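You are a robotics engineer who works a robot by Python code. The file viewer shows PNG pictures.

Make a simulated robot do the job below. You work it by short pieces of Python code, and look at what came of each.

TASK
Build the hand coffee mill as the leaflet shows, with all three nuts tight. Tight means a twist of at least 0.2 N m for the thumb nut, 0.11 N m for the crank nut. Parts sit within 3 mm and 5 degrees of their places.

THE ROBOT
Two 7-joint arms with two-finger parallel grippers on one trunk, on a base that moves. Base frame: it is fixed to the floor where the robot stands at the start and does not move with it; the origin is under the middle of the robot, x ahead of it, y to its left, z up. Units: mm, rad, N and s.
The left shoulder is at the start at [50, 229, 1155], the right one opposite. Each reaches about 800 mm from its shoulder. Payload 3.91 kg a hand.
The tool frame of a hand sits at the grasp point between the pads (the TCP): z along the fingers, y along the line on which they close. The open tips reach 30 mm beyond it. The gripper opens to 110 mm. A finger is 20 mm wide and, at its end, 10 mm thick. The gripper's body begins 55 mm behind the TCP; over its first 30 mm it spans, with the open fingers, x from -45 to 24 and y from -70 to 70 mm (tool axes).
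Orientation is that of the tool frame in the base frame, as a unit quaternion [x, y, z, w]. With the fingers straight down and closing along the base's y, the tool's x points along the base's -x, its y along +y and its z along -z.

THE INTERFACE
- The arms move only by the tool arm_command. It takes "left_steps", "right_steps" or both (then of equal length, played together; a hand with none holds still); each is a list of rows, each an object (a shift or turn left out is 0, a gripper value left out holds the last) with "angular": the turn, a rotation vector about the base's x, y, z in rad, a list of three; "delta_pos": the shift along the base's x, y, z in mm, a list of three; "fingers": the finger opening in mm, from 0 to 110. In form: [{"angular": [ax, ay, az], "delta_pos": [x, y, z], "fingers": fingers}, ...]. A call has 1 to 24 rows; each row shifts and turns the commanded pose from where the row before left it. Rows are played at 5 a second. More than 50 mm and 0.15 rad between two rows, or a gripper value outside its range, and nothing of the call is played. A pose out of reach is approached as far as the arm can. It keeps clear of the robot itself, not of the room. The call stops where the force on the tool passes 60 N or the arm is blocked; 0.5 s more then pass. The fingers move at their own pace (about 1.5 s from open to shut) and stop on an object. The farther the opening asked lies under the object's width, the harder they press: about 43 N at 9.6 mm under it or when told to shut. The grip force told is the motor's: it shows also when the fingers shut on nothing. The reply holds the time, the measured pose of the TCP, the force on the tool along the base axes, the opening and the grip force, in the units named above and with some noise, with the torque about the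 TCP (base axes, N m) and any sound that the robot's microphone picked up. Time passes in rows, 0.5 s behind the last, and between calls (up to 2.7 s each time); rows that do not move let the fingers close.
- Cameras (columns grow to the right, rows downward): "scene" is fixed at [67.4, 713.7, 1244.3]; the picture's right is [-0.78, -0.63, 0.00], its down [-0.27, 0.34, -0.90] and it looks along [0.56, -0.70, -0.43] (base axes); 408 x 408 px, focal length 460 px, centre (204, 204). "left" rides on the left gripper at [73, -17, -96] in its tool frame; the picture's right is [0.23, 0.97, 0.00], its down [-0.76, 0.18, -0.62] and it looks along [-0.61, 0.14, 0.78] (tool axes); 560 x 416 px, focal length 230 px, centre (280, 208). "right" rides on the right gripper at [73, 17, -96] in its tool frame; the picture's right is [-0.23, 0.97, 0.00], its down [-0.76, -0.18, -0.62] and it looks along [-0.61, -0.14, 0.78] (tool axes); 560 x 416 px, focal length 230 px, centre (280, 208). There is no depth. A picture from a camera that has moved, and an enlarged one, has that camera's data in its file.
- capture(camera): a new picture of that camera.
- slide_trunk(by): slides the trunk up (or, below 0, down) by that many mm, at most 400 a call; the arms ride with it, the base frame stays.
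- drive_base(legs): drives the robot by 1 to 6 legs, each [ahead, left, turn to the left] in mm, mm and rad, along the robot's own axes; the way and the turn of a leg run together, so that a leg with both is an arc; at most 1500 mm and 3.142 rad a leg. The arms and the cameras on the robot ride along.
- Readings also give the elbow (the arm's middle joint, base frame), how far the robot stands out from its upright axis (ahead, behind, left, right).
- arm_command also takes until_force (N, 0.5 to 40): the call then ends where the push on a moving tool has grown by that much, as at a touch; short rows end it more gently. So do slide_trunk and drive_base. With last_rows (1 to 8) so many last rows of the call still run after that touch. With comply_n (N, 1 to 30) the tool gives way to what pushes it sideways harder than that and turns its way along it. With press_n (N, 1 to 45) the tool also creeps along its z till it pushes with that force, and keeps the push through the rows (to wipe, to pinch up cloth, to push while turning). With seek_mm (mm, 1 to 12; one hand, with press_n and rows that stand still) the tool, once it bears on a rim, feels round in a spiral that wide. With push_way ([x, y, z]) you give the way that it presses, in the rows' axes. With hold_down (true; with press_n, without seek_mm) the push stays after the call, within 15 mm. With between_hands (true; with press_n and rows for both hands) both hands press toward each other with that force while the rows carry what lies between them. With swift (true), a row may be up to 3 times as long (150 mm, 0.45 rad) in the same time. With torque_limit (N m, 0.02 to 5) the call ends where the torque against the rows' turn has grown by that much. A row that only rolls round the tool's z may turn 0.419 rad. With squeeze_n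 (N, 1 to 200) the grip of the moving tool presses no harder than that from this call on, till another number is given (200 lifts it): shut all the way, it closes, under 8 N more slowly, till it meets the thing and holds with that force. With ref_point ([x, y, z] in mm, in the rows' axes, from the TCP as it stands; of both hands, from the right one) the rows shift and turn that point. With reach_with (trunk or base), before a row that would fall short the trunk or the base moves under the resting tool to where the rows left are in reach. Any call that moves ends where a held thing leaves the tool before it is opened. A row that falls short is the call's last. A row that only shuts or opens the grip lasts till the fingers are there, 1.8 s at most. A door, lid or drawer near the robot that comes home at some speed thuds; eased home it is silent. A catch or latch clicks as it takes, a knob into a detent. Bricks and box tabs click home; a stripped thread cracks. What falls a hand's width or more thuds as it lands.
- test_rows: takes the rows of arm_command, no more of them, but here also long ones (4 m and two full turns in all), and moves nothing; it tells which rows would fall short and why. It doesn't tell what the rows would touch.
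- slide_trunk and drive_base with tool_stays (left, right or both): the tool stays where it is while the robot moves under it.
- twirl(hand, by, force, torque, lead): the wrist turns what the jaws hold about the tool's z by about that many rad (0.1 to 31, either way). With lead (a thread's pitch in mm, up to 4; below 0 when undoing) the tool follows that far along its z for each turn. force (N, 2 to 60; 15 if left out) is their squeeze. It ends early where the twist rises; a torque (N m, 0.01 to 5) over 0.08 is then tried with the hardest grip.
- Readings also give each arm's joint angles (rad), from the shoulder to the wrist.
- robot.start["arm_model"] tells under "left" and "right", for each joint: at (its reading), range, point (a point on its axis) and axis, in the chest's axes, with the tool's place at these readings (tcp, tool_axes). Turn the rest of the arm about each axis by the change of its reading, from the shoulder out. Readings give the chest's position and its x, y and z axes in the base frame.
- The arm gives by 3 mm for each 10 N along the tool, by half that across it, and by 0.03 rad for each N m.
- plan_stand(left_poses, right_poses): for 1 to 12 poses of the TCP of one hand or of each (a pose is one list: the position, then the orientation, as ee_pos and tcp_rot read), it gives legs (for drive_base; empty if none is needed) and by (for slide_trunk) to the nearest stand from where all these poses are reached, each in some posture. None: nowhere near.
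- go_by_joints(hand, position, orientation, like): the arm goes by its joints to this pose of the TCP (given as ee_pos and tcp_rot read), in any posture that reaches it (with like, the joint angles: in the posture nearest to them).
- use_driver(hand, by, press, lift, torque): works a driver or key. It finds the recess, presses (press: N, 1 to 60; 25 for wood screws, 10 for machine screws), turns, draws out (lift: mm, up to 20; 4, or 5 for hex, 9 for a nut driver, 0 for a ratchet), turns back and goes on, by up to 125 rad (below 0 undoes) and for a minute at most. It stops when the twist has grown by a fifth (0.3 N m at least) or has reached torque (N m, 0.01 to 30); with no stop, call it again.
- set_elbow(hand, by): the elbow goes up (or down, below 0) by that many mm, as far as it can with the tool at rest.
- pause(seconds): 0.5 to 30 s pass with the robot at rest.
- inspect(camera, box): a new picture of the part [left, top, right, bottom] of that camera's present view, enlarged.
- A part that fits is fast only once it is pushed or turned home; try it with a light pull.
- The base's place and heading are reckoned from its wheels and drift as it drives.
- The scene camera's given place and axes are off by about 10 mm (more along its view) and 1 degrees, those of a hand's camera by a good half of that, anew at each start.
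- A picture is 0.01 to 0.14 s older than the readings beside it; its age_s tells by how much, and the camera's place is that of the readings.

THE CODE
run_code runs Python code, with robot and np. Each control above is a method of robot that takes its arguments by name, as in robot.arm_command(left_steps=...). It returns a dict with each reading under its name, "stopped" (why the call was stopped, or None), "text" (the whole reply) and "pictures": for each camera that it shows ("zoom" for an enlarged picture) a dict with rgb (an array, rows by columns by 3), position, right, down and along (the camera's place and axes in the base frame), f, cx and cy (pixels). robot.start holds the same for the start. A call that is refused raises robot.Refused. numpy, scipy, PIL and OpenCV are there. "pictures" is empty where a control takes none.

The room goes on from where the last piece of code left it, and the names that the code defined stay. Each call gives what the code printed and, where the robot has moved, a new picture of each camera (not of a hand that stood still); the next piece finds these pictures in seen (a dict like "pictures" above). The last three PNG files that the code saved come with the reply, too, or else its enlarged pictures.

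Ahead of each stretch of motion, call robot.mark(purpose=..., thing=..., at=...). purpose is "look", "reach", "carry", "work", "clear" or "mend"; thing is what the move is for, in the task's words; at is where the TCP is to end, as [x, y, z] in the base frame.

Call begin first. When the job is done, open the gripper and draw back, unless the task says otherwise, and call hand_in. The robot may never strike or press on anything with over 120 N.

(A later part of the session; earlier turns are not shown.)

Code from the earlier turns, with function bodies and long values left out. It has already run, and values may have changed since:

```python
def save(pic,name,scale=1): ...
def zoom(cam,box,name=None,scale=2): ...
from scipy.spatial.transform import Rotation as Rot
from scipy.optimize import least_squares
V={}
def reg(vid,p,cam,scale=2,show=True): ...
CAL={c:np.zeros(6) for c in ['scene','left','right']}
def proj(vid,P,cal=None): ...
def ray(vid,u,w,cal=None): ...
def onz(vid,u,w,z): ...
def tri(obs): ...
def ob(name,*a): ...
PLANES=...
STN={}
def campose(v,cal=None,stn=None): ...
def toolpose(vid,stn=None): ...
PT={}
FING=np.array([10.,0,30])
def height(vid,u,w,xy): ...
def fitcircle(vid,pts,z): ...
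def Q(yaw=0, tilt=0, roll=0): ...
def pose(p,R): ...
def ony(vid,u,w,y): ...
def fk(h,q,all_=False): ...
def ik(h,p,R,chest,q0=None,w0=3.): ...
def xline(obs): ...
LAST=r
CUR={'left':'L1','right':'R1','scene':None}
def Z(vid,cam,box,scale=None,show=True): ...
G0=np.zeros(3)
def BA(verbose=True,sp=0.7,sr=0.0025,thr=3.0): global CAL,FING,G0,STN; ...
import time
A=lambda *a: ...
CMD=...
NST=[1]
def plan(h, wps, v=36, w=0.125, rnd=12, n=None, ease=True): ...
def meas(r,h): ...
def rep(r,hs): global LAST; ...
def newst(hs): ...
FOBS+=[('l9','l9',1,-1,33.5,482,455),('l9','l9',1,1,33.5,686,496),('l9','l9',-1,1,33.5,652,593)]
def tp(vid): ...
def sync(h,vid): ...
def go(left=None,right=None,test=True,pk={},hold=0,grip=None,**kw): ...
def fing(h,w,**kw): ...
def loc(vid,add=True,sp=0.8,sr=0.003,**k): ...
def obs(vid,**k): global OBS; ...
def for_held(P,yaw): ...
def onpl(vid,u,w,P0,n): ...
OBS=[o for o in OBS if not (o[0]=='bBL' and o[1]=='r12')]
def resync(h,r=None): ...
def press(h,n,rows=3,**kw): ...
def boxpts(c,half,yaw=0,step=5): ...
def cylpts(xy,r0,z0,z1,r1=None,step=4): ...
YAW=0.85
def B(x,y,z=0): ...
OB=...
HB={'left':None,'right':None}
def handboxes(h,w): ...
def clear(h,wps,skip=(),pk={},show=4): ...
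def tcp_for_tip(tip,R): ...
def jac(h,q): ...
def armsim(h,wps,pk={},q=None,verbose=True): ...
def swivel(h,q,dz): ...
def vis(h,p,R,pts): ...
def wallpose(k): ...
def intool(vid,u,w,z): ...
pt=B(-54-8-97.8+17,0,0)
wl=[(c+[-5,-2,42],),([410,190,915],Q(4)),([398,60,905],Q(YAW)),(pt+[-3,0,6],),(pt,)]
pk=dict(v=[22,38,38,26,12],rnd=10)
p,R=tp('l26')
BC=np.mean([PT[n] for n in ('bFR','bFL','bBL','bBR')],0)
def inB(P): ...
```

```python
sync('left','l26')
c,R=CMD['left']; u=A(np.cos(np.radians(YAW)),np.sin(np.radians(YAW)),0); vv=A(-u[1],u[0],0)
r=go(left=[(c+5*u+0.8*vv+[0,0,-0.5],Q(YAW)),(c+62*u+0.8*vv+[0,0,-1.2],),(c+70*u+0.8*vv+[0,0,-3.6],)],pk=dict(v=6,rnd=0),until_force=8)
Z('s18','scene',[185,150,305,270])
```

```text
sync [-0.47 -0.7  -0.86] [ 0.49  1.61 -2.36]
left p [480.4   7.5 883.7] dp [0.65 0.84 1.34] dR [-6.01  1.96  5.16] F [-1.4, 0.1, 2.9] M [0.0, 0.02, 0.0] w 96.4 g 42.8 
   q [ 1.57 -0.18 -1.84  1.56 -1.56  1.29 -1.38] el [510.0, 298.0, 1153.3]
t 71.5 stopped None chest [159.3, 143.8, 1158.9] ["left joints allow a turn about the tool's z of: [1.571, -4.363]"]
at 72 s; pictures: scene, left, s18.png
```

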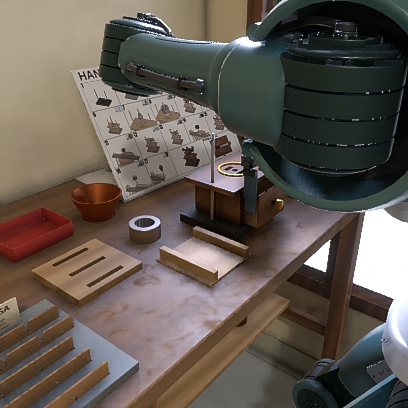

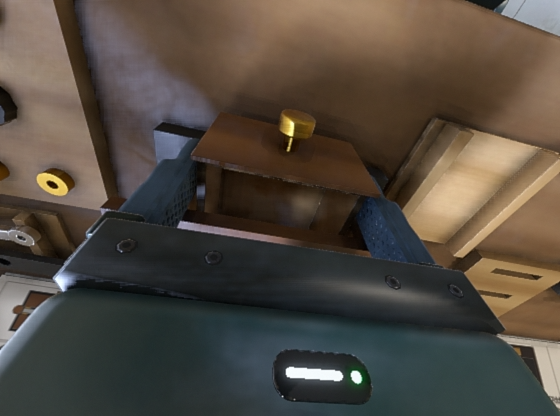

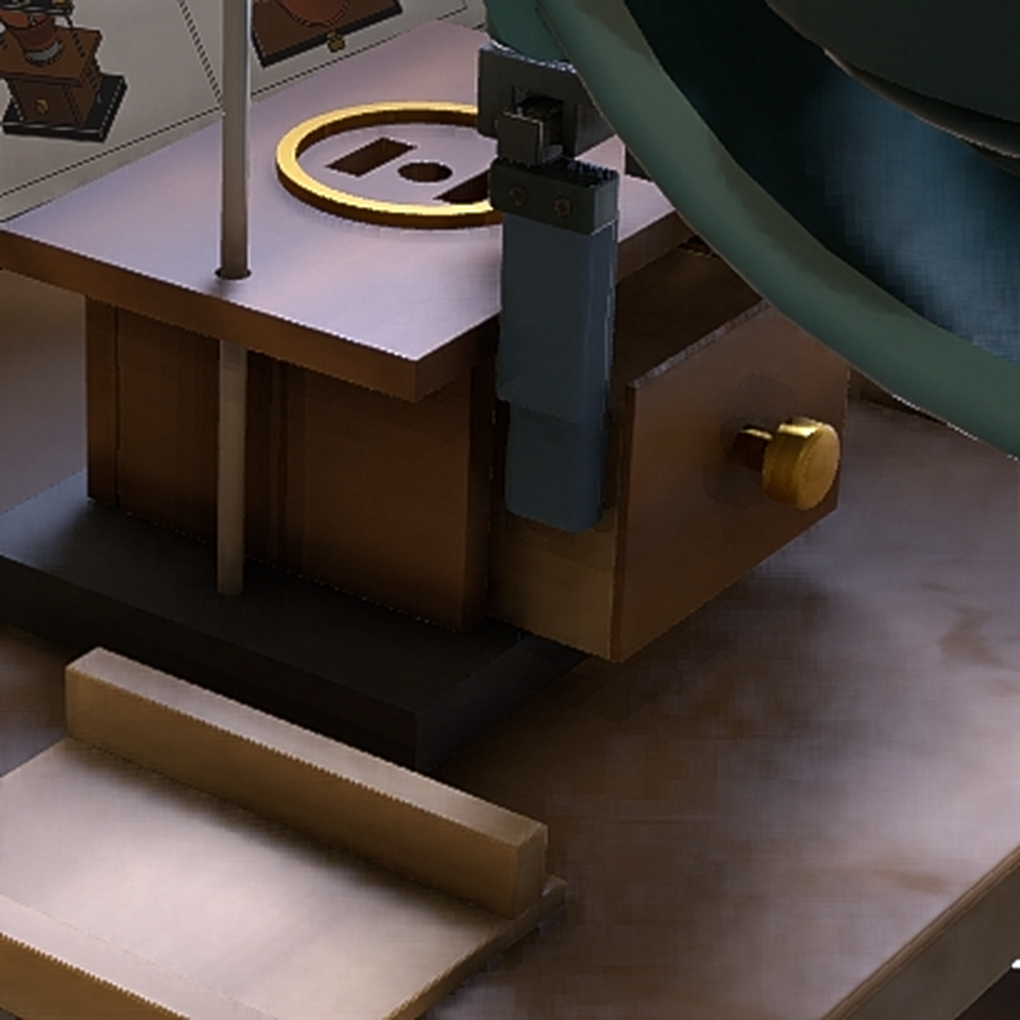

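```python
HB['left']=None
robot.mark(purpose='clear',thing='drawer',at=(CMD['left'][0]-54*u).tolist())
r=fing('left',109)
c=CMD['left'][0]
robot.mark(purpose='reach',thing='drawer knob',at=(c-54*u+[0,0,-12]).tolist())
r=go(left=[(c-32*u+[0,0,-5],),(c-54*u+[0,0,-12],None,50)],pk=dict(v=14,rnd=5),grip=2)
Z('s19','scene',[185,150,305,270]); Z('l28','left',[130,60,430,283])
```

```text
left p [479.8   7.2 883.2] dp [0.05 0.54 0.84] dR [-6.01  1.96  5.16] F [-0.2, -0.5, 0.2] M [0.06, 0.05, -0.03] w 109.5 g 0.0 
   q [ 1.57 -0.18 -1.84  1.56 -1.57  1.29 -1.38] el [511.1, 298.6, 1153.9]
t 72.2 stopped None chest [159.4, 143.8, 1158.8] ["left joints allow a turn about the tool's z of: [1.571, -4.363]"]
left p [425.    7.  868.7] dp [-0.75  1.14 -1.66] dR [-6.01  1.96  5.16] F [-0.1, 0.1, 0.3] M [0.04, -0.03, 0.01] w 0.0 g 24.3 
   q [ 1.56 -0.23 -1.88  1.69 -1.62  1.27 -1.19] el [508.3, 283.1, 1149.0]
t 75.0 stopped None chest [159.4, 143.8, 1158.8] ["left joints allow a turn about the tool's z of: [1.745, -4.189]"]
at 75 s; pictures: scene, left, s19.png, l28.png
```

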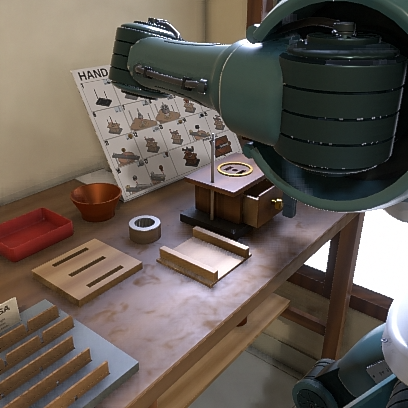

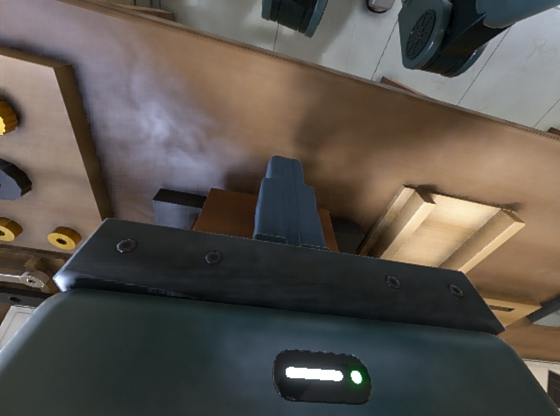

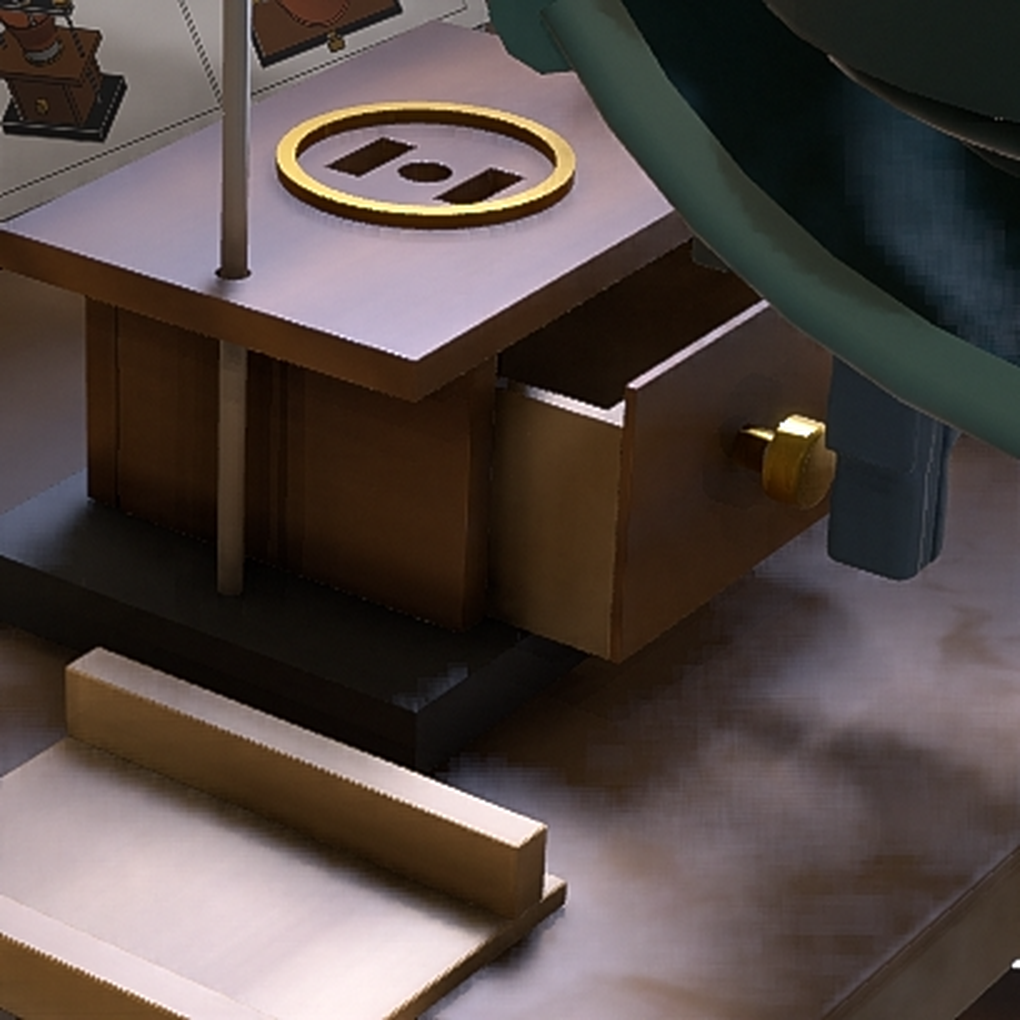

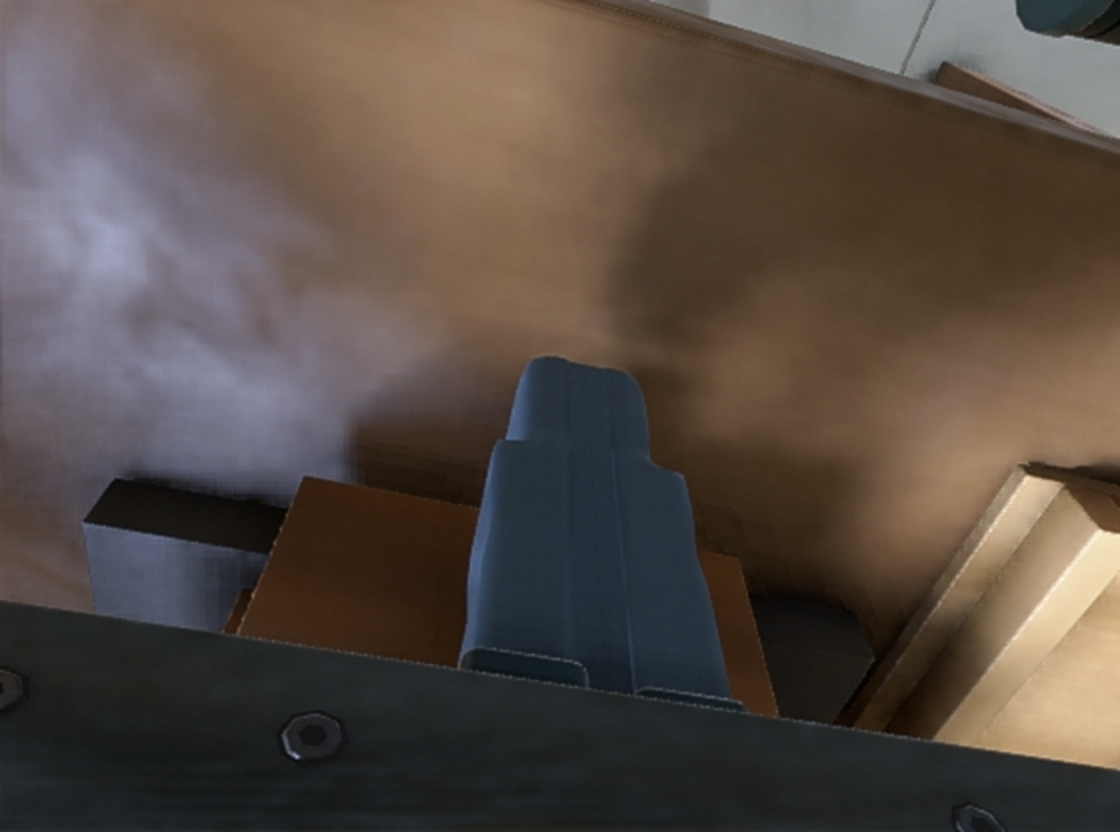

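```python
c=CMD['left'][0]
robot.mark(purpose='work',thing='drawer',at=(c+43*u).tolist())
r=go(left=[(c+36*u,),(c+48*u,)],pk=dict(v=[5,2.5],rnd=0),until_force=4)
Z('s20','scene',[215,165,295,245]); Z('l29','left',[130,60,430,283])
```

```text
left p [469.2   7.5 869.2] dp [-4.55  0.93 -1.16] dR [-6.01  1.96  5.16] F [-1.1, -0.5, 0.2] M [-0.04, 0.03, -0.04] w 0.0 g 23.8 
   q [ 1.55 -0.2  -1.87  1.58 -1.59  1.27 -1.34] el [510.9, 292.0, 1147.4]
t 78.3 stopped stopped in row 14 (left hand): the force on the tool changed by as much as was asked; the commanded pose now lies on the row's line, as far along as the tool got chest [159.3, 143.8, 1158.8] ["left joints allow a turn about the tool's z of: [1.571, -4.363]", "stopped in row 14 (left hand): the force on the tool changed by as much as was asked; the commanded pose now lies on the row's line, as far along as the tool got"]
at 78 s; pictures: scene, left, s20.png, l29.png
```

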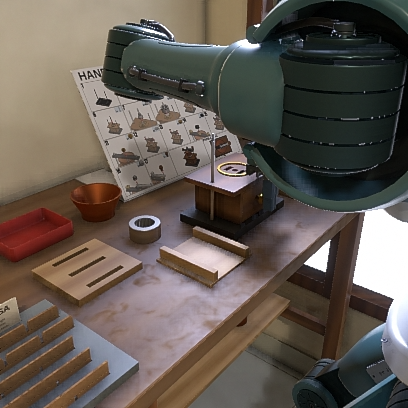

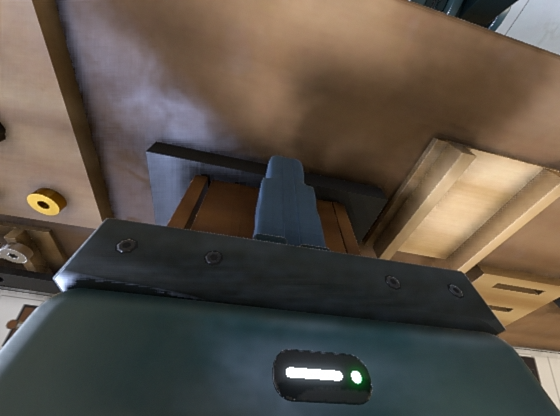

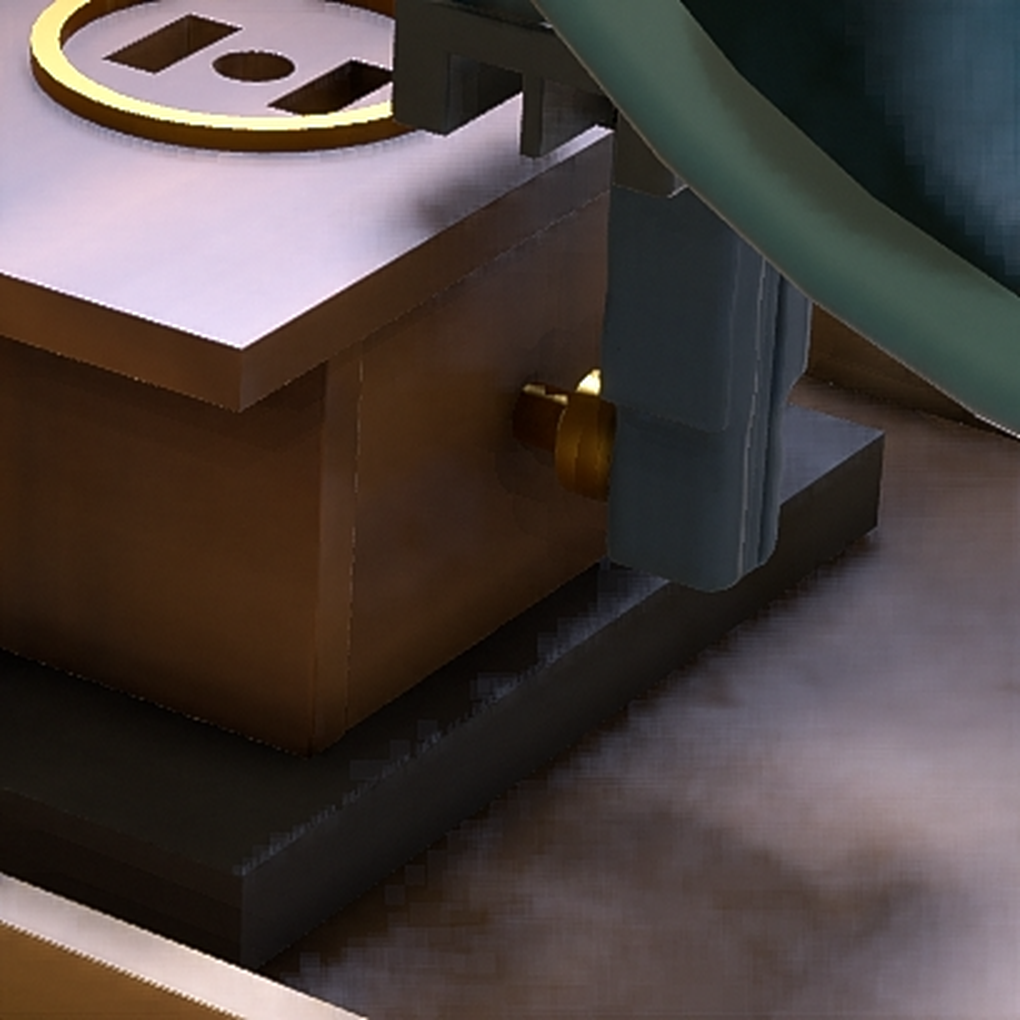

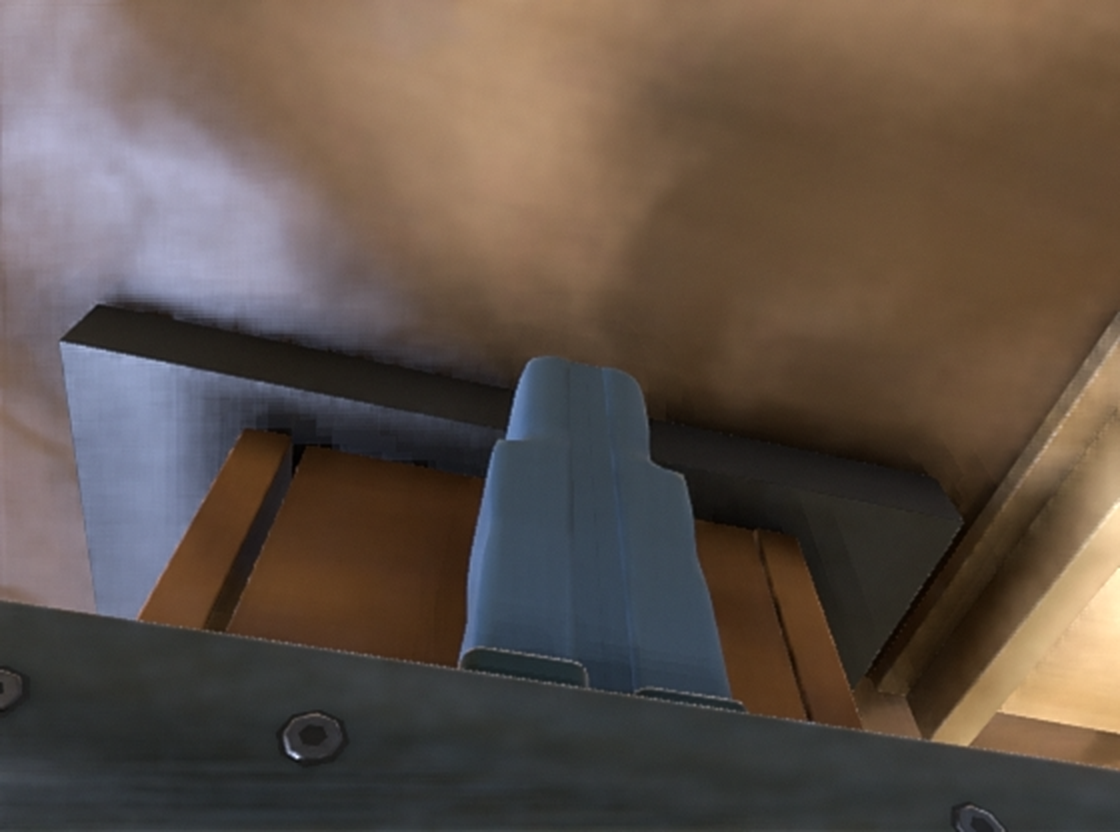

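```python
resync('left')
p,R=loc('l29',bFR=(60,341),bFL=(963,521),bFRlow=(99,305))
for uv in ((244,430),(291,436),(306,445),(752,530),(758,530),(797,534)): print(uv,inB(onz('l29',*uv,BC[2])))
print([inB(onz('s20',*uv,BC[2]+80)) for uv in ((253,66),(243,348))])
```

```text
loc [ 0.28  0.56 -0.08] [ 2.44 -0.19 -1.13] res {}
 tool [469.72   7.37 870.39] vs cmd [ 0.52 -0.13  1.19] [-2.25 -2.8   3.51]
(244, 430) [-53.59 -60.49   0.  ]
(291, 436) [-54.31 -51.11   0.  ]
(306, 445) [-52.82 -48.02   0.  ]
(752, 530) [-52.75  49.84   0.  ]
(758, 530) [-53.06  51.15   0.  ]
(797, 534) [-53.96  60.08   0.  ]
[array([ 0.27,  0.91, 80.  ]), array([-57.96,  88.1 ,  80.  ])]
at 78 s; pictures: none, as the robot has not moved
```

```python
c=CMD['left'][0]
robot.mark(purpose='clear',thing='drawer',at=(c+[-18,25,70]).tolist())
r=go(left=[(c+[-12,0,8],),(c+[-18,25,70],)],pk=dict(v=[12,26],rnd=6))
ch0=np.array(r['chest position']); print(r['robot x, y, heading'],r['chest axes'])
robot.mark(purpose='reach',thing='lower bush',at=[555.5,-171,846])
r=robot.drive_base(legs=[[0,46,0]])
dch=np.array(r['chest position'])-ch0; print(dch,r['robot x, y, heading'],r['chest axes'])
for h in ('left','right'): CMD[h][0]=CMD[h][0]+dch
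newst(['left','right']); rep(r,['left','right'])
Z('r20','right',[0,0,300,223]); Z('r21','right',[260,0,560,223])
```

```text
left p [450.3  33.1 940.5] dp [-0.9  0.6  1.3] dR [-4.01  1.97  3.16] F [-0.1, -0.5, 0.2] M [0.0, 0.0, 0.02] w 0.0 g 24.2 
   q [ 1.68 -0.1  -1.74  1.77 -1.5   1.37 -1.26] el [515.1, 322.4, 1186.7]
t 79.9 stopped None chest [159.4, 143.8, 1158.8] ["left joints allow a turn about the tool's z of: [1.745, -4.363]"]
[159.8, 145.8, -0.002] [[1.0, -0.0008, 0.0], [0.0008, 1.0, 0.0], [0.0, 0.0, 1.0]]
[-1.1 46.1 -1.1] [159.0, 193.9, -0.003] [[1.0, -0.0014, 0.0], [0.0014, 1.0, -0.0003], [0.0, 0.0003, 1.0]]
left p [451.5  78.8 941.2] dp [1.4 0.2 3.1] dR [-4.01  1.97  3.16] F [-0.4, 0.6, 0.0] M [0.01, 0.04, 0.01] w 0.0 g 24.5 
   q [ 1.68 -0.1  -1.74  1.77 -1.5   1.37 -1.26] el [513.8, 367.5, 1188.5]
right p [ 569.1 -144.8 1011.9] dp [0.2 1.1 3. ] dR [ 0.    0.   -1.57] F [0.2, -0.1, 0.0] M [0.01, -0.02, -0.03] w 44.2 g 0.0 
   q [ 1.41  1.22 -1.24  1.94 -1.56  1.76 -2.56] el [334.7, -323.6, 1141.2]
t 81.3 stopped None chest [158.3, 189.9, 1157.7] []
at 81 s; pictures: scene, right, left, r20.png, r21.png
```

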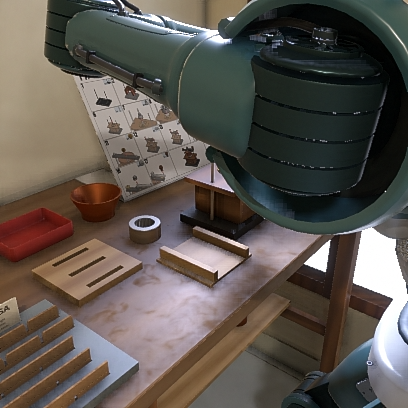

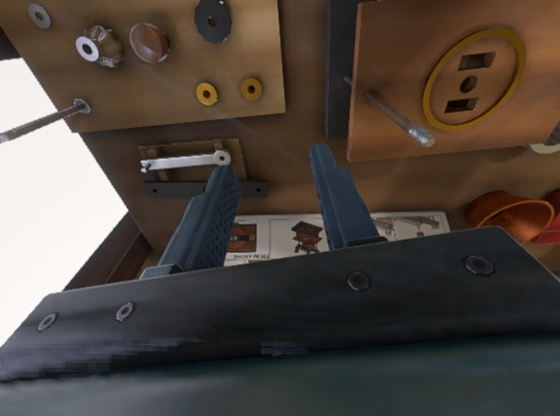

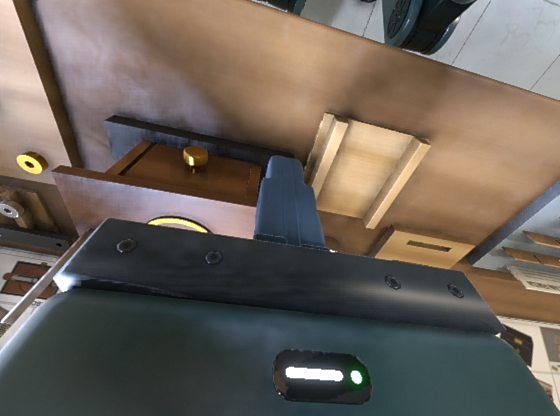

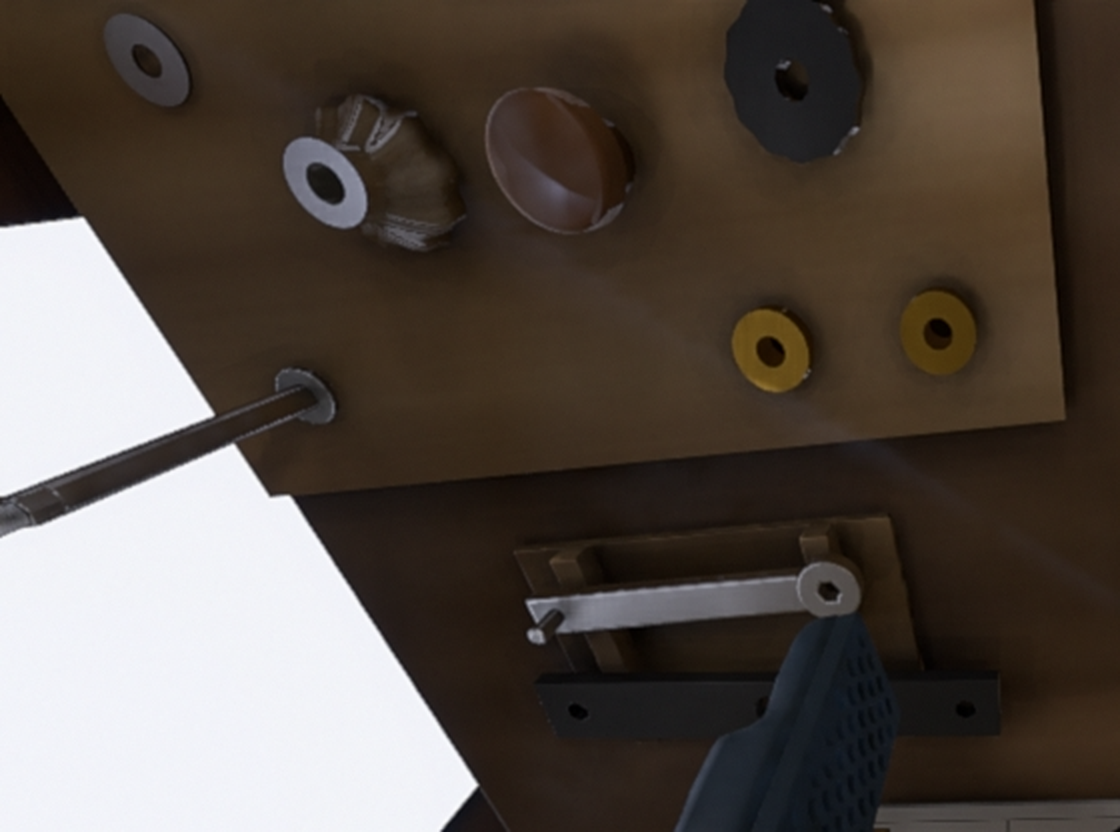

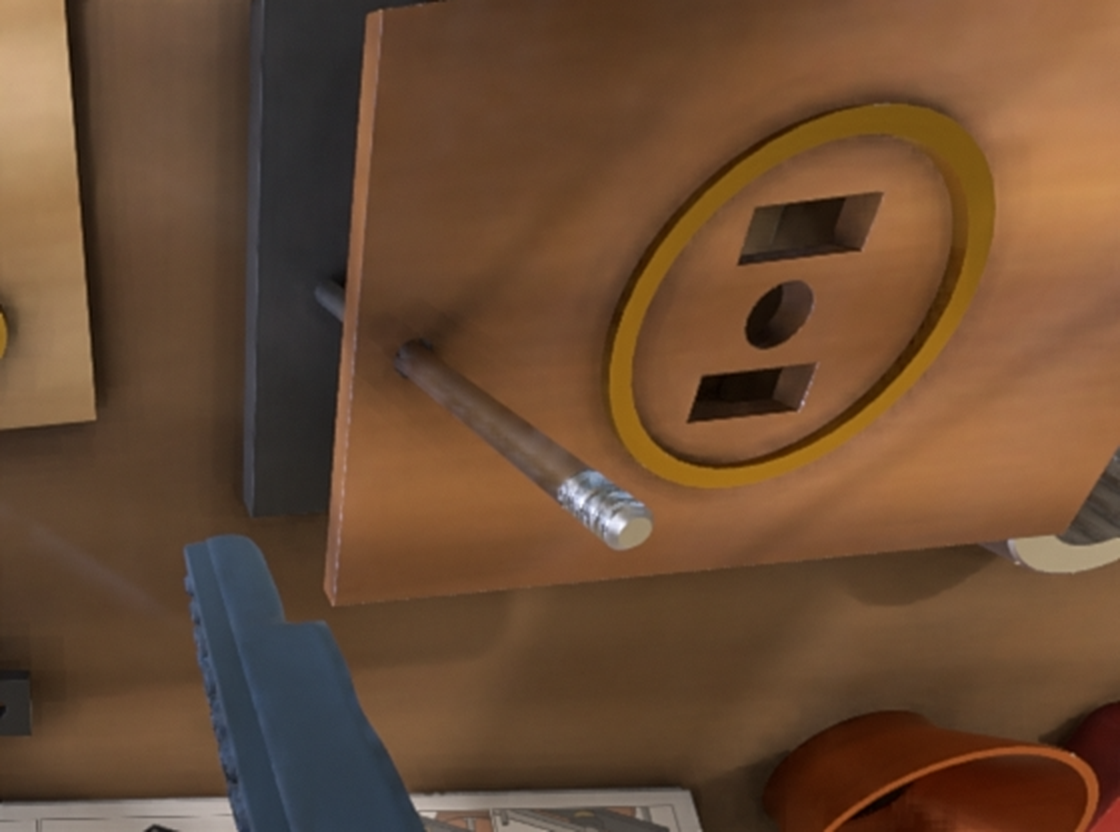

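```python
OBS=[o for o in OBS if not (o[0]=='topBR' and o[1]=='s16') and not (o[0]=='topBL' and o[1]=='s16') and not (o[0]=='sRbi' and o[1]=='l11')]
obs('r20',wash1=(147,61),cone=(325,183),wheel=(791,79),bushB=(770,351),bushA=(937,333),tBL=(1065,420),tBR=(271,496),crankH=(829,591),brL=(965,709),brR=(578,711),pinTop=(535,636))
obs('s7',brR=(729,303),pinTop=(902,284))
obs('r21',tBL=(95,419),bBR=(254,517),topBR=(334,606),topBL=(1059,534),topC=(779,315),rodRtop=(634,532),topFR=(381,10))
obs('s17',topBL=(-3,229)); OBS=[o for o in OBS if not (o[0]=='topBL' and o[1]=='s17')]
obs('s16',topBL=(80,486))
PT['topFR']=B(-58,-88,80); PLANES['top'].append('topFR'); PLANES['bridge']=['brL','brC','brR']
NDRIVE=NST[0]; GG={'a':G0.copy(),'b':np.zeros(3)}
def grp(s): return 'a' if s in ('L0','R0') else ('b' if int(s[1:])>=NDRIVE else None)
def gmean(s,pos,G=None):
    k=grp(s)
    if k is None: return np.zeros(6)
    g=(G or GG)[k]; x,y=pos[0]-(160 if k=='b' else 0),pos[1]-(190 if k=='b' else 0); return np.array([g[0]-g[2]*y,g[1]+g[2]*x,0,0,0,g[2]])
from scipy.sparse import lil_matrix
def BA(verbose=True,sp=0.7,sr=0.002,thr=3.2,show=()):
    global CAL,STN,FING,GG
    names=sorted({o[0] for o in OBS}); cams=['scene','left','right']
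    sts=sorted({V[o[1]]['st'] for o in OBS if V[o[1]].get('st')})
    x0=[CAL[c] for c in cams]+[STN.get(s,np.zeros(6)) for s in sts]+[GG['a'],GG['b'],FING]
    for n in names:
        if n not in PT:
            o=[q[1:] for q in OBS if q[0]==n]
            PT[n]=tri(o)[0] if len({V[q[0]].get('st') for q in o})>1 else onz(*o[0],850)
        x0.append(PT[n])
    x0=np.concatenate(x0); ns=len(sts); off=18+6*ns+9; idx={n:i for i,n in enumerate(names)}
    byv={}
    for o in OBS: byv.setdefault(o[1],[]).append(o)
    byv={k:(os_,[idx[o[0]] for o in os_],np.array([o[2:] for o in os_],float)) for k,os_ in byv.items()}
    def un(x):
        return {c:x[6*i:6*i+6] for i,c in enumerate(cams)},{s:x[18+6*i:24+6*i] for i,s in enumerate(sts)},{'a':x[off-9:off-6],'b':x[off-6:off-3]},x[off-3:off],x[off:].reshape(-1,3)
    def pj(vid,P,cal,stn):
        v=V[vid]; c,R=campose(v,cal,stn); q=(P-c)@R
        return np.stack([(q[...,0]/q[...,2]*v['f']+v['cx'])*v['s'],(q[...,1]/q[...,2]*v['f']+v['cy'])*v['s']],-1)
    spos={s:next(np.array(v['position']) for v in V.values() if v.get('st')==s) for s in sts}
    def res(x,rep=False):
        cal,stn,g,fg,P=un(x); r=[]
        for vid,(os_,ii,uv) in byv.items():
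            e=pj(vid,P[ii],cal,stn)-uv
            r.append(e.ravel()/1.2)
            if rep:
                for o,q in zip(os_,e):
                    if np.linalg.norm(q)>thr: print('  big',o,q)
        for vt,vc,sx,sy,w,u,vv in FOBS:
            p,R=toolpose(vt,stn); e=pj(vc,p+R@np.array([fg[0]*sx,(w/2+fg[1])*sy,fg[2]]),cal,stn)-[u,vv]
            r.append(e/2.5)
            if rep and np.linalg.norm(e)>4.5: print('  fing',vc,sx,sy,e)
        for g_,ns_ in PLANES.items():
            z=P[[idx[n] for n in ns_ if n in idx],2]; r.append((z-z.mean())/0.1)
        r.append(cal['scene']/np.array([10,10,20,.017,.017,.017]))
        for h in ('left','right'): r.append(cal[h]/np.array([5,5,8,.011,.011,.011]))
        for s in sts: r.append((stn[s]-gmean(s,spos[s],g))/np.array([sp]*3+[sr]*3))
        r.append(g['a']/[5,5,.005]); r.append(g['b']/[3,3,.003]); r.append((fg-[10,0,30])/[0.7,0.5,0.5])
        return np.concatenate(r)
    sol=least_squares(res,x0,loss='soft_l1',f_scale=2,x_scale='jac',max_nfev=8)
    cal,stn,GG,fg,P=un(sol.x); CAL=cal; STN.update(stn); FING=fg
    for n in names: PT[n]=P[idx[n]]
    if verbose:
        print('cost',sol.cost,len(sol.fun),len(x0)); res(sol.x,True)
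        for c in cams[1:]: print(c,cal[c][:3],np.degrees(cal[c][3:]))
        print('finger',fg,'Gb',GG['b']*[1,1,1000])
        for n in show: print(n,PT[n])
def loc(vid,add=True,sp=0.8,sr=0.0025,**k):
    st=V[vid]['st']; m=gmean(st,V[vid]['position'])
    if add: obs(vid,**k); O=[o for o in OBS if V[o[1]]['st']==st and o[0] in PT]
    else: O=[(n,vid,u,w) for n,(u,w) in k.items()]
    def f(x):
        STN[st]=x; return np.r_[np.concatenate([(proj(o[1],PT[o[0]])-o[2:])/1.5 for o in O]),(x-m)/np.array([sp]*3+[sr]*3)]
    s=least_squares(f,m,x_scale='jac'); e=f(s.x)[:-6].reshape(-1,2)*1.5
    print('loc',(s.x-m)[:3],(s.x-m)[3:]*1000,'res',{o[0]:np.round(q,1).tolist() for o,q in zip(O,e) if np.linalg.norm(q)>2.5})
    h=V[vid]['cam']; p,R=tp(vid); print(' tool',p,'vs cmd',p-CMD[h][0],(R*CMD[h][1].inv()).as_rotvec()*1000); return p,R
def Z(vid,cam,box,scale=None,show=True):
    p=robot.inspect(camera=cam,box=[int(round(b)) for b in box])['pictures']['zoom']
    if scale is None: scale=2.5 if cam=='scene' else 2
    V[vid]=dict(p,cam=cam,s=scale,st=CUR[cam])
    if CUR[cam] and CUR[cam] not in STN: STN[CUR[cam]]=gmean(CUR[cam],p['position'])
    if show: save(p,vid+'.png',scale)
    return V[vid]
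t0=time.time(); BA(show=['bushA','bushB','cone','wheel','wash1','wash2','nutA','nutB','crankH','pinTop','brL','brC','brR','topC','rodRtop','rodLtop','shaftTop','tBL','tFL']); print(time.time()-t0)
print(fitcircle('r20',[(899,333),(935,290),(976,333),(940,375)],PT['bushA'][2]),fitcircle('r20',[(923,333),(936,317),(952,333),(938,349)],PT['bushA'][2]))
print(fitcircle('r21',[(632,370),(700,225),(800,150),(890,135),(952,200),(905,340),(810,425),(720,462),(655,440)],PT['topC'][2]+4.3))
```

```text
cost 250.88942597916386 911 375
  big ('brR', 'r20', 578, 711) [ 3.05 -1.04]
  big ('pinTop', 'r20', 535, 636) [ 3.35 -0.35]
  big ('bBR', 'r21', 254, 517) [-3.22 -0.24]
  big ('topBR', 'r21', 334, 606) [-3.78 -3.9 ]
  big ('topBL', 'r21', 1059, 534) [ 9.4  -6.22]
  big ('topC', 'r21', 779, 315) [-3.  -2.8]
  big ('rodRtop', 'r21', 634, 532) [-4.03 -2.97]
  big ('topFR', 'r21', 381, 10) [-21.96   2.87]
left [-2.51  3.98 -4.92] [-0.08  0.11  0.4 ]
right [4.29 2.98 9.76] [ 0.2  -0.12  0.11]
finger [ 9.71  0.74 30.09] Gb [-0.02 -0.22 -0.15]
bushA [ 554.69 -171.14  825.04]
bushB [ 554.87 -221.02  825.04]
cone [ 504.19 -312.47  845.82]
wheel [ 494.78 -197.61  825.82]
wash1 [ 475.39 -361.27  817.72]
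wash2 [ 434.05 -376.82  825.28]
nutA [ 439.54 -179.89  828.28]
nutB [ 436.98 -226.17  828.28]
crankH [ 631.26 -221.89  826.63]
pinTop [ 630.95 -319.81  842.24]
brL [ 685.1  -182.63  825.96]
brC [ 680.64 -257.82  825.45]
brR [ 671.03 -329.29  826.82]
topC [552.87   8.38 899.9 ]
rodRtop [554.28 -67.3  994.53]
rodLtop [551.77  82.69 994.8 ]
shaftTop [ 554.55 -369.03  925.85]
tBL [ 584.67 -136.31  815.69]
tFL [ 405.16 -136.48  815.74]
5.647944450378418
(array([ 554.74, -170.62]), np.float64(11.217905336138983), np.float64(0.006824450650682934)) (array([ 554.6 , -170.61]), np.float64(4.225081806135118), np.float64(0.0021451818743916107))
(array([552.19,   6.79]), np.float64(29.111794600642472), np.float64(1.073160401408206))
at 81 s; pictures: none, as the robot has not moved
```

```python
import types
from scipy.optimize import least_squares as _lsq
def gn(f,x0,it=4,**k):
    x=x0.copy()
    for i in range(it):
        r0=f(x); J=np.empty((len(r0),len(x)))
        for j in range(len(x)):
            d=np.zeros(len(x)); d[j]=1e-5; J[:,j]=(f(x+d)-r0)/1e-5
        for q in range(3):
            rr=r0 if q==0 else r0+J@dx
            w=(1+(rr/2)**2)**-0.25 if (i>0 or q>0) else np.ones(len(r0))
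            H=(J*w[:,None]).T@(J*w[:,None]); dx=-np.linalg.solve(H+np.eye(len(x))*1e-6,(J*w[:,None]).T@(r0*w))
        x=x+dx
        if np.abs(dx).max()<0.03: break
    r0=f(x); return types.SimpleNamespace(x=x,fun=r0,cost=float(4*(np.sqrt(1+(r0/2)**2)-1).sum()),jac=J)
least_squares=lambda f,x0,**k: gn(f,x0) if 'loss' in k else _lsq(f,x0,**k)
t0=time.time(); BA(show=['bushA','bushB','cone','wheel','wash1','wash2','nutA','nutB','crankH','pinTop','brL','brC','brR','topC','topBL','topFL','topBR','topFR','rodRtop','rodLtop','shaftTop','tBL','tFL']); print(time.time()-t0)
```

```text
cost 143.78651587536905 911 375
  big ('w1BL', 'l9', 883, 720) [-3.17 -0.52]
left [-2.49  4.01 -5.01] [-0.09  0.1   0.45]
right [4.31 2.94 9.7 ] [ 0.18 -0.12  0.09]
finger [ 9.71  0.76 30.08] Gb [-0.82 -1.81  1.04]
bushA [ 554.53 -171.26  825.07]
bushB [ 554.7  -221.14  825.07]
cone [ 503.97 -312.53  845.86]
wheel [ 494.5  -197.59  825.98]
wash1 [ 475.37 -361.67  817.51]
wash2 [ 433.91 -376.99  825.14]
nutA [ 439.39 -179.91  828.28]
nutB [ 436.82 -226.19  828.28]
crankH [ 631.37 -222.43  826.41]
pinTop [ 631.98 -322.27  841.2 ]
brL [ 685.01 -182.83  825.86]
brC [ 679.7  -256.8   825.84]
brR [ 672.35 -332.04  825.87]
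topC [552.86   8.43 899.77]
topBL [609.38  97.1  899.63]
topFL [493.88  95.23 899.7 ]
topBR [612.41 -78.11 899.69]
topFR [496.72 -80.69 899.7 ]
rodRtop [554.24 -67.33 994.64]
rodLtop [551.72  82.62 994.85]
shaftTop [ 554.44 -369.31  925.72]
tBL [ 584.59 -136.42  815.65]
tFL [ 405.04 -136.5   815.7 ]
2.0015156269073486
at 81 s; pictures: none, as the robot has not moved
```

```python
sync('right','r20'); CMD['left'][0]=np.array(LAST['left_ee_pos'])+[-0.8,-1.5,0]
TZ=PT['tBL'][2]; TC=PT['topC'].copy()
OB['tray']=boxpts(A(495,-271,809),A(90,135,6.5),0,8)
OB['small']=np.vstack([cylpts(PT['cone'],16,816,846),cylpts([503,-255],15,816,852)]); OB['shaft']=cylpts([554.5,-371],4,816,926)
OB['nuts']=np.vstack([cylpts(PT[n],15,816,829) for n in ('nutA','nutB','wheel')]+[cylpts([440,-285],14,816,836)])
OB['crank']=np.vstack([boxpts(A(632,-270,822),A(7,60,5)),cylpts([632,-322],3,826,842)]); OB['bridge']=boxpts(A(679,-257,821),A(12,88,5),-4.85)
pg=A(*PT['bushA'][:2],TZ+1.2+30)
wr=[([560,-172,940],Q(-25),40),(pg+[0,0,26],Q(-40),36)]
wl=[([470,150,985],Q(-20,15)),([505,205,1000],Q(-48,33))]
pk=dict(v=[36,24],rnd=10)
clear('right',wr,pk=pk); clear('left',wl,pk=pk); armsim('right',wr,pk=pk); armsim('left',wl,pk=pk)
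print(vis('left',*wl[-1][:2],[TC,TC+[0,0,60],TC+[0,0,120],PT['rodLtop'],PT['rodRtop']]))
robot.mark(purpose='reach',thing='lower bush',at=pg.tolist())
r=go(left=wl,right=wr,pk=pk)
Z('r22','right',[130,20,430,243]); Z('l30','left',[110,90,330,253])
for n in ('bushA','bushB','wheel','tBL','crankH','brL','bBR'): print(n,proj('r22',PT[n]))
```

```text
sync [0.52 0.54 2.42] [ 0.26 -1.96  0.22]
right 10 rows; rodR/body2 14@8, nuts/tip-1 25@9, tray/tip1 27@9, top/body 36@9, table/tip1 42@9, small/fin-1 51@9
left 10 rows; top/tip1 34@1, wallL/tip-1 43@0, rodL/body 54@0, stand/tip1 93@0, rodR/body 94@0, base/tip1 96@0
right q end [ 1.14  1.29 -1.39  1.93 -1.76  1.4  -1.8 ] elbow end [ 305.29 -331.44 1117.26] min y [ 304.41 -333.02 1128.1 ] joint margin [1.57 1.26 1.18 0.56 1.1  0.26 0.47]
left q end [ 1.83  0.59 -1.81  2.38 -2.01  1.04 -2.02] elbow end [ 468.3   576.28 1221.98] min y [ 513.73  374.16 1192.52] joint margin [1.13 0.32 0.75 0.13 0.85 0.64 0.98]
[[193.95 164.24]
 [182.12 206.21]
 [168.56 254.33]
 [211.65 230.42]
 [147.43 235.65]]
left p [ 503.3  206.5 1000.7] dp [-1.7  1.5  0.7] dR [-5.71  3.56 -1.88] F [-0.1, 0.9, -0.7] M [-0.01, 0.0, -0.01] w 0.0 g 23.6 
   q [ 1.83  0.59 -1.8   2.39 -2.01  1.04 -2.02] el [470.2, 576.2, 1225.9]
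right p [ 554.2 -171.3  871.4] dp [-0.33 -0.04 -1.45] dR [ 2.56  1.2  -2.32] F [0.1, 0.4, 0.3] M [0.0, 0.03, 0.0] w 36.3 g 0.1 
   q [ 1.11  1.29 -1.35  1.92 -1.77  1.4  -1.8 ] el [307.2, -329.7, 1118.1]
t 83.8 stopped None chest [158.3, 189.9, 1157.7] ["left joints allow a turn about the tool's z of: [2.269, -5.585]", "right joints allow a turn about the tool's z of: [4.712, -1.222]"]
bushA [540.94 507.28]
bushB [397.08 691.35]
wheel [144.12 425.58]
tBL [798.87 430.15]
crankH [679.02 853.14]
brL [962.5  852.17]
bBR [1200.62  317.85]
at 84 s; pictures: scene, right, left, r22.png, l30.png
```

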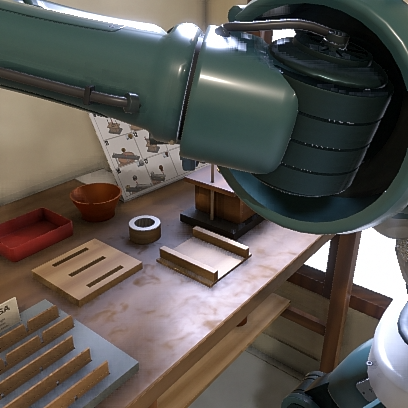

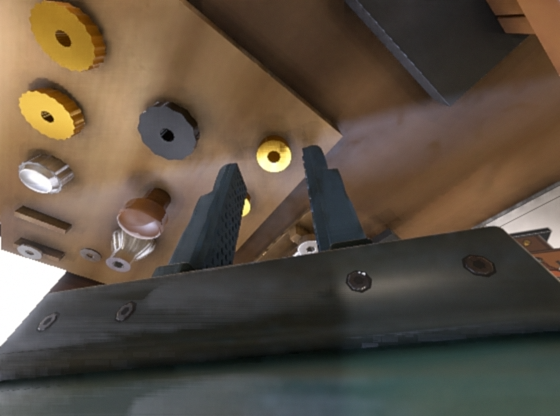

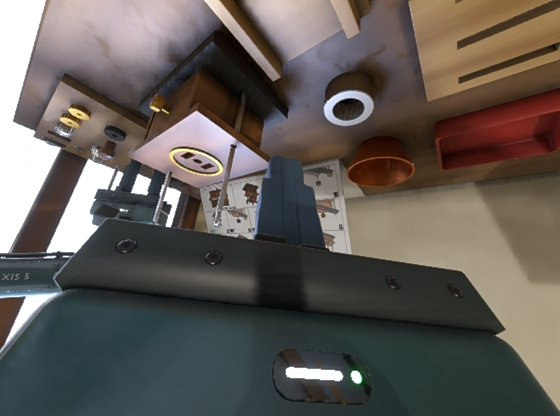

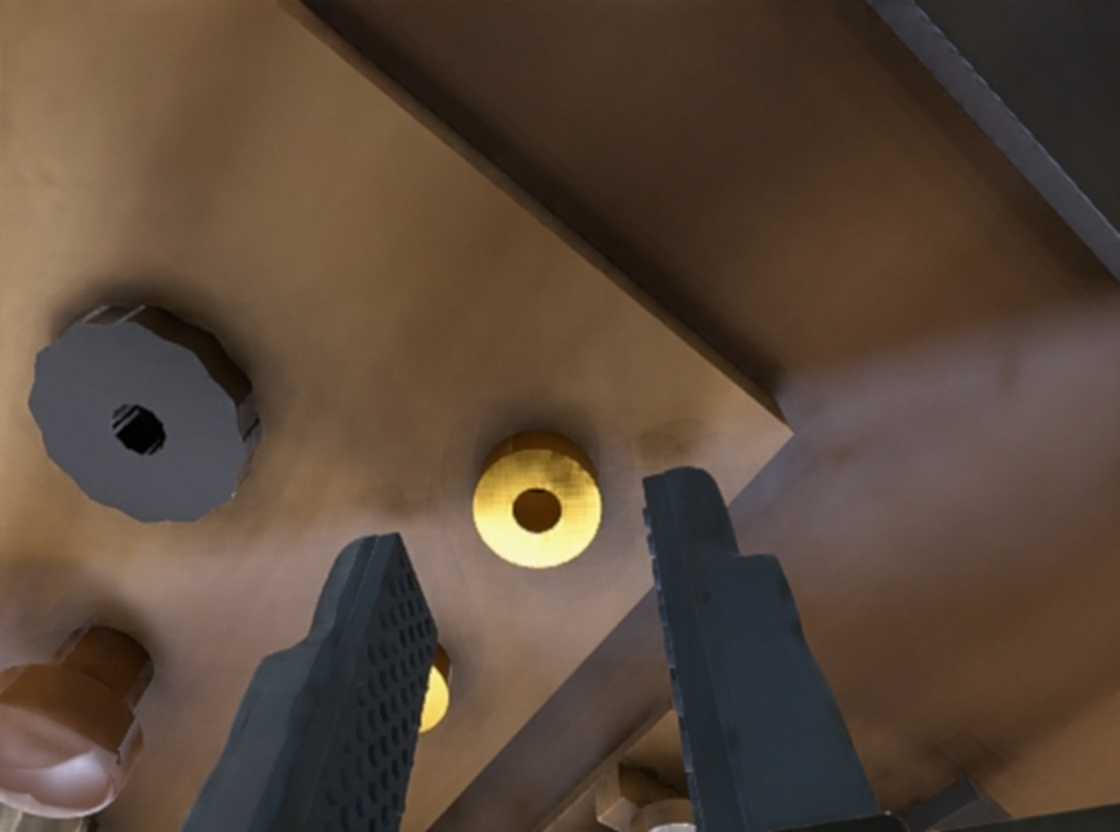

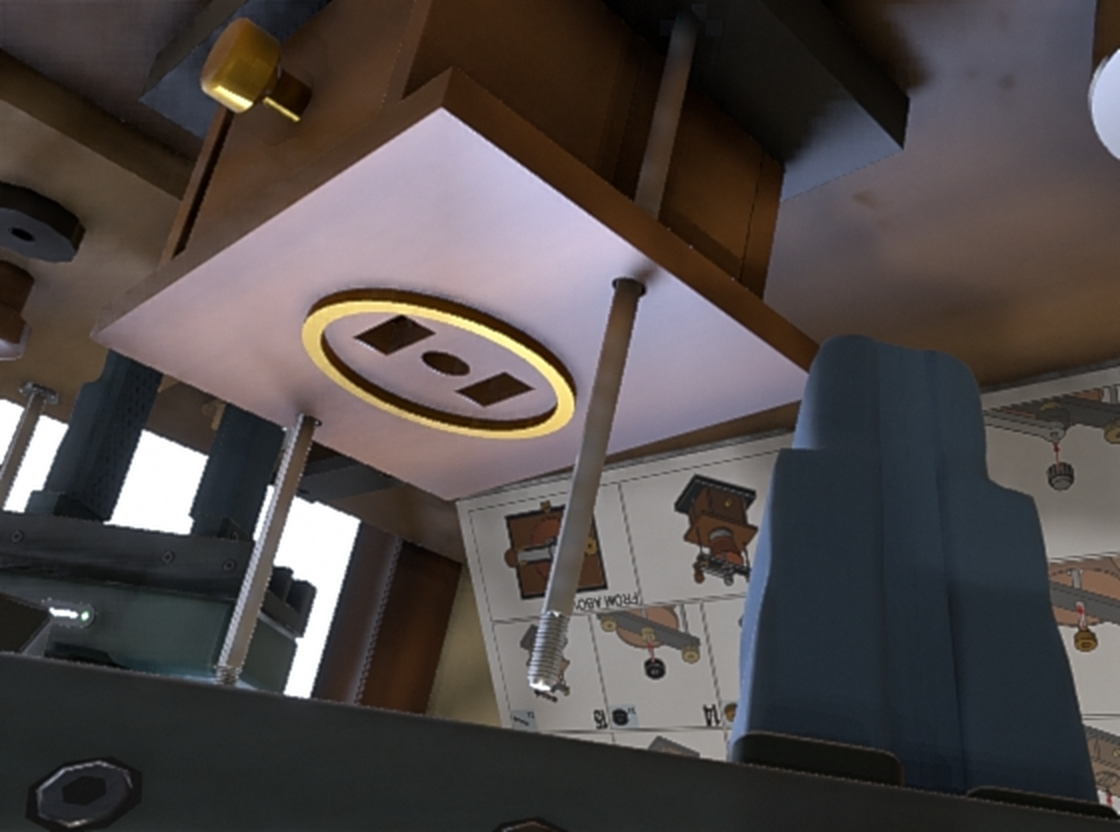

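```python
obs('r22',bushA=(537,510),wheel=(139,429),tBL=(793,433))
FOBS+=[('r22','r22',1,-1,36.2,399,532),('r22','r22',-1,-1,36.2,438,632),('r22','r22',1,1,36.2,642,479)]
obs('l30',topFL=(442,108),topFR=(91,335),topBR=(453,500),topC=(445,363),rodLtop=(542,687),bBL=(903,148),bFR=(139,98))
Z('r23','right',[0,0,190,290]); Z('l31','left',[290,60,470,194]); Z('r24','right',[0,130,200,278])
print([(n,proj('r23',PT[n])) for n in ('nutA','nutB','wash1','wash2','cone')])
```

```text
[('nutA', array([185.3, 105.9])), ('nutB', array([139.8 , 331.69])), ('wash1', array([262.4 , 730.87])), ('wash2', array([ 90.82, 723.54])), ('cone', array([343.22, 757.16]))]
at 84 s; pictures: r23.png, l31.png, r24.png
```

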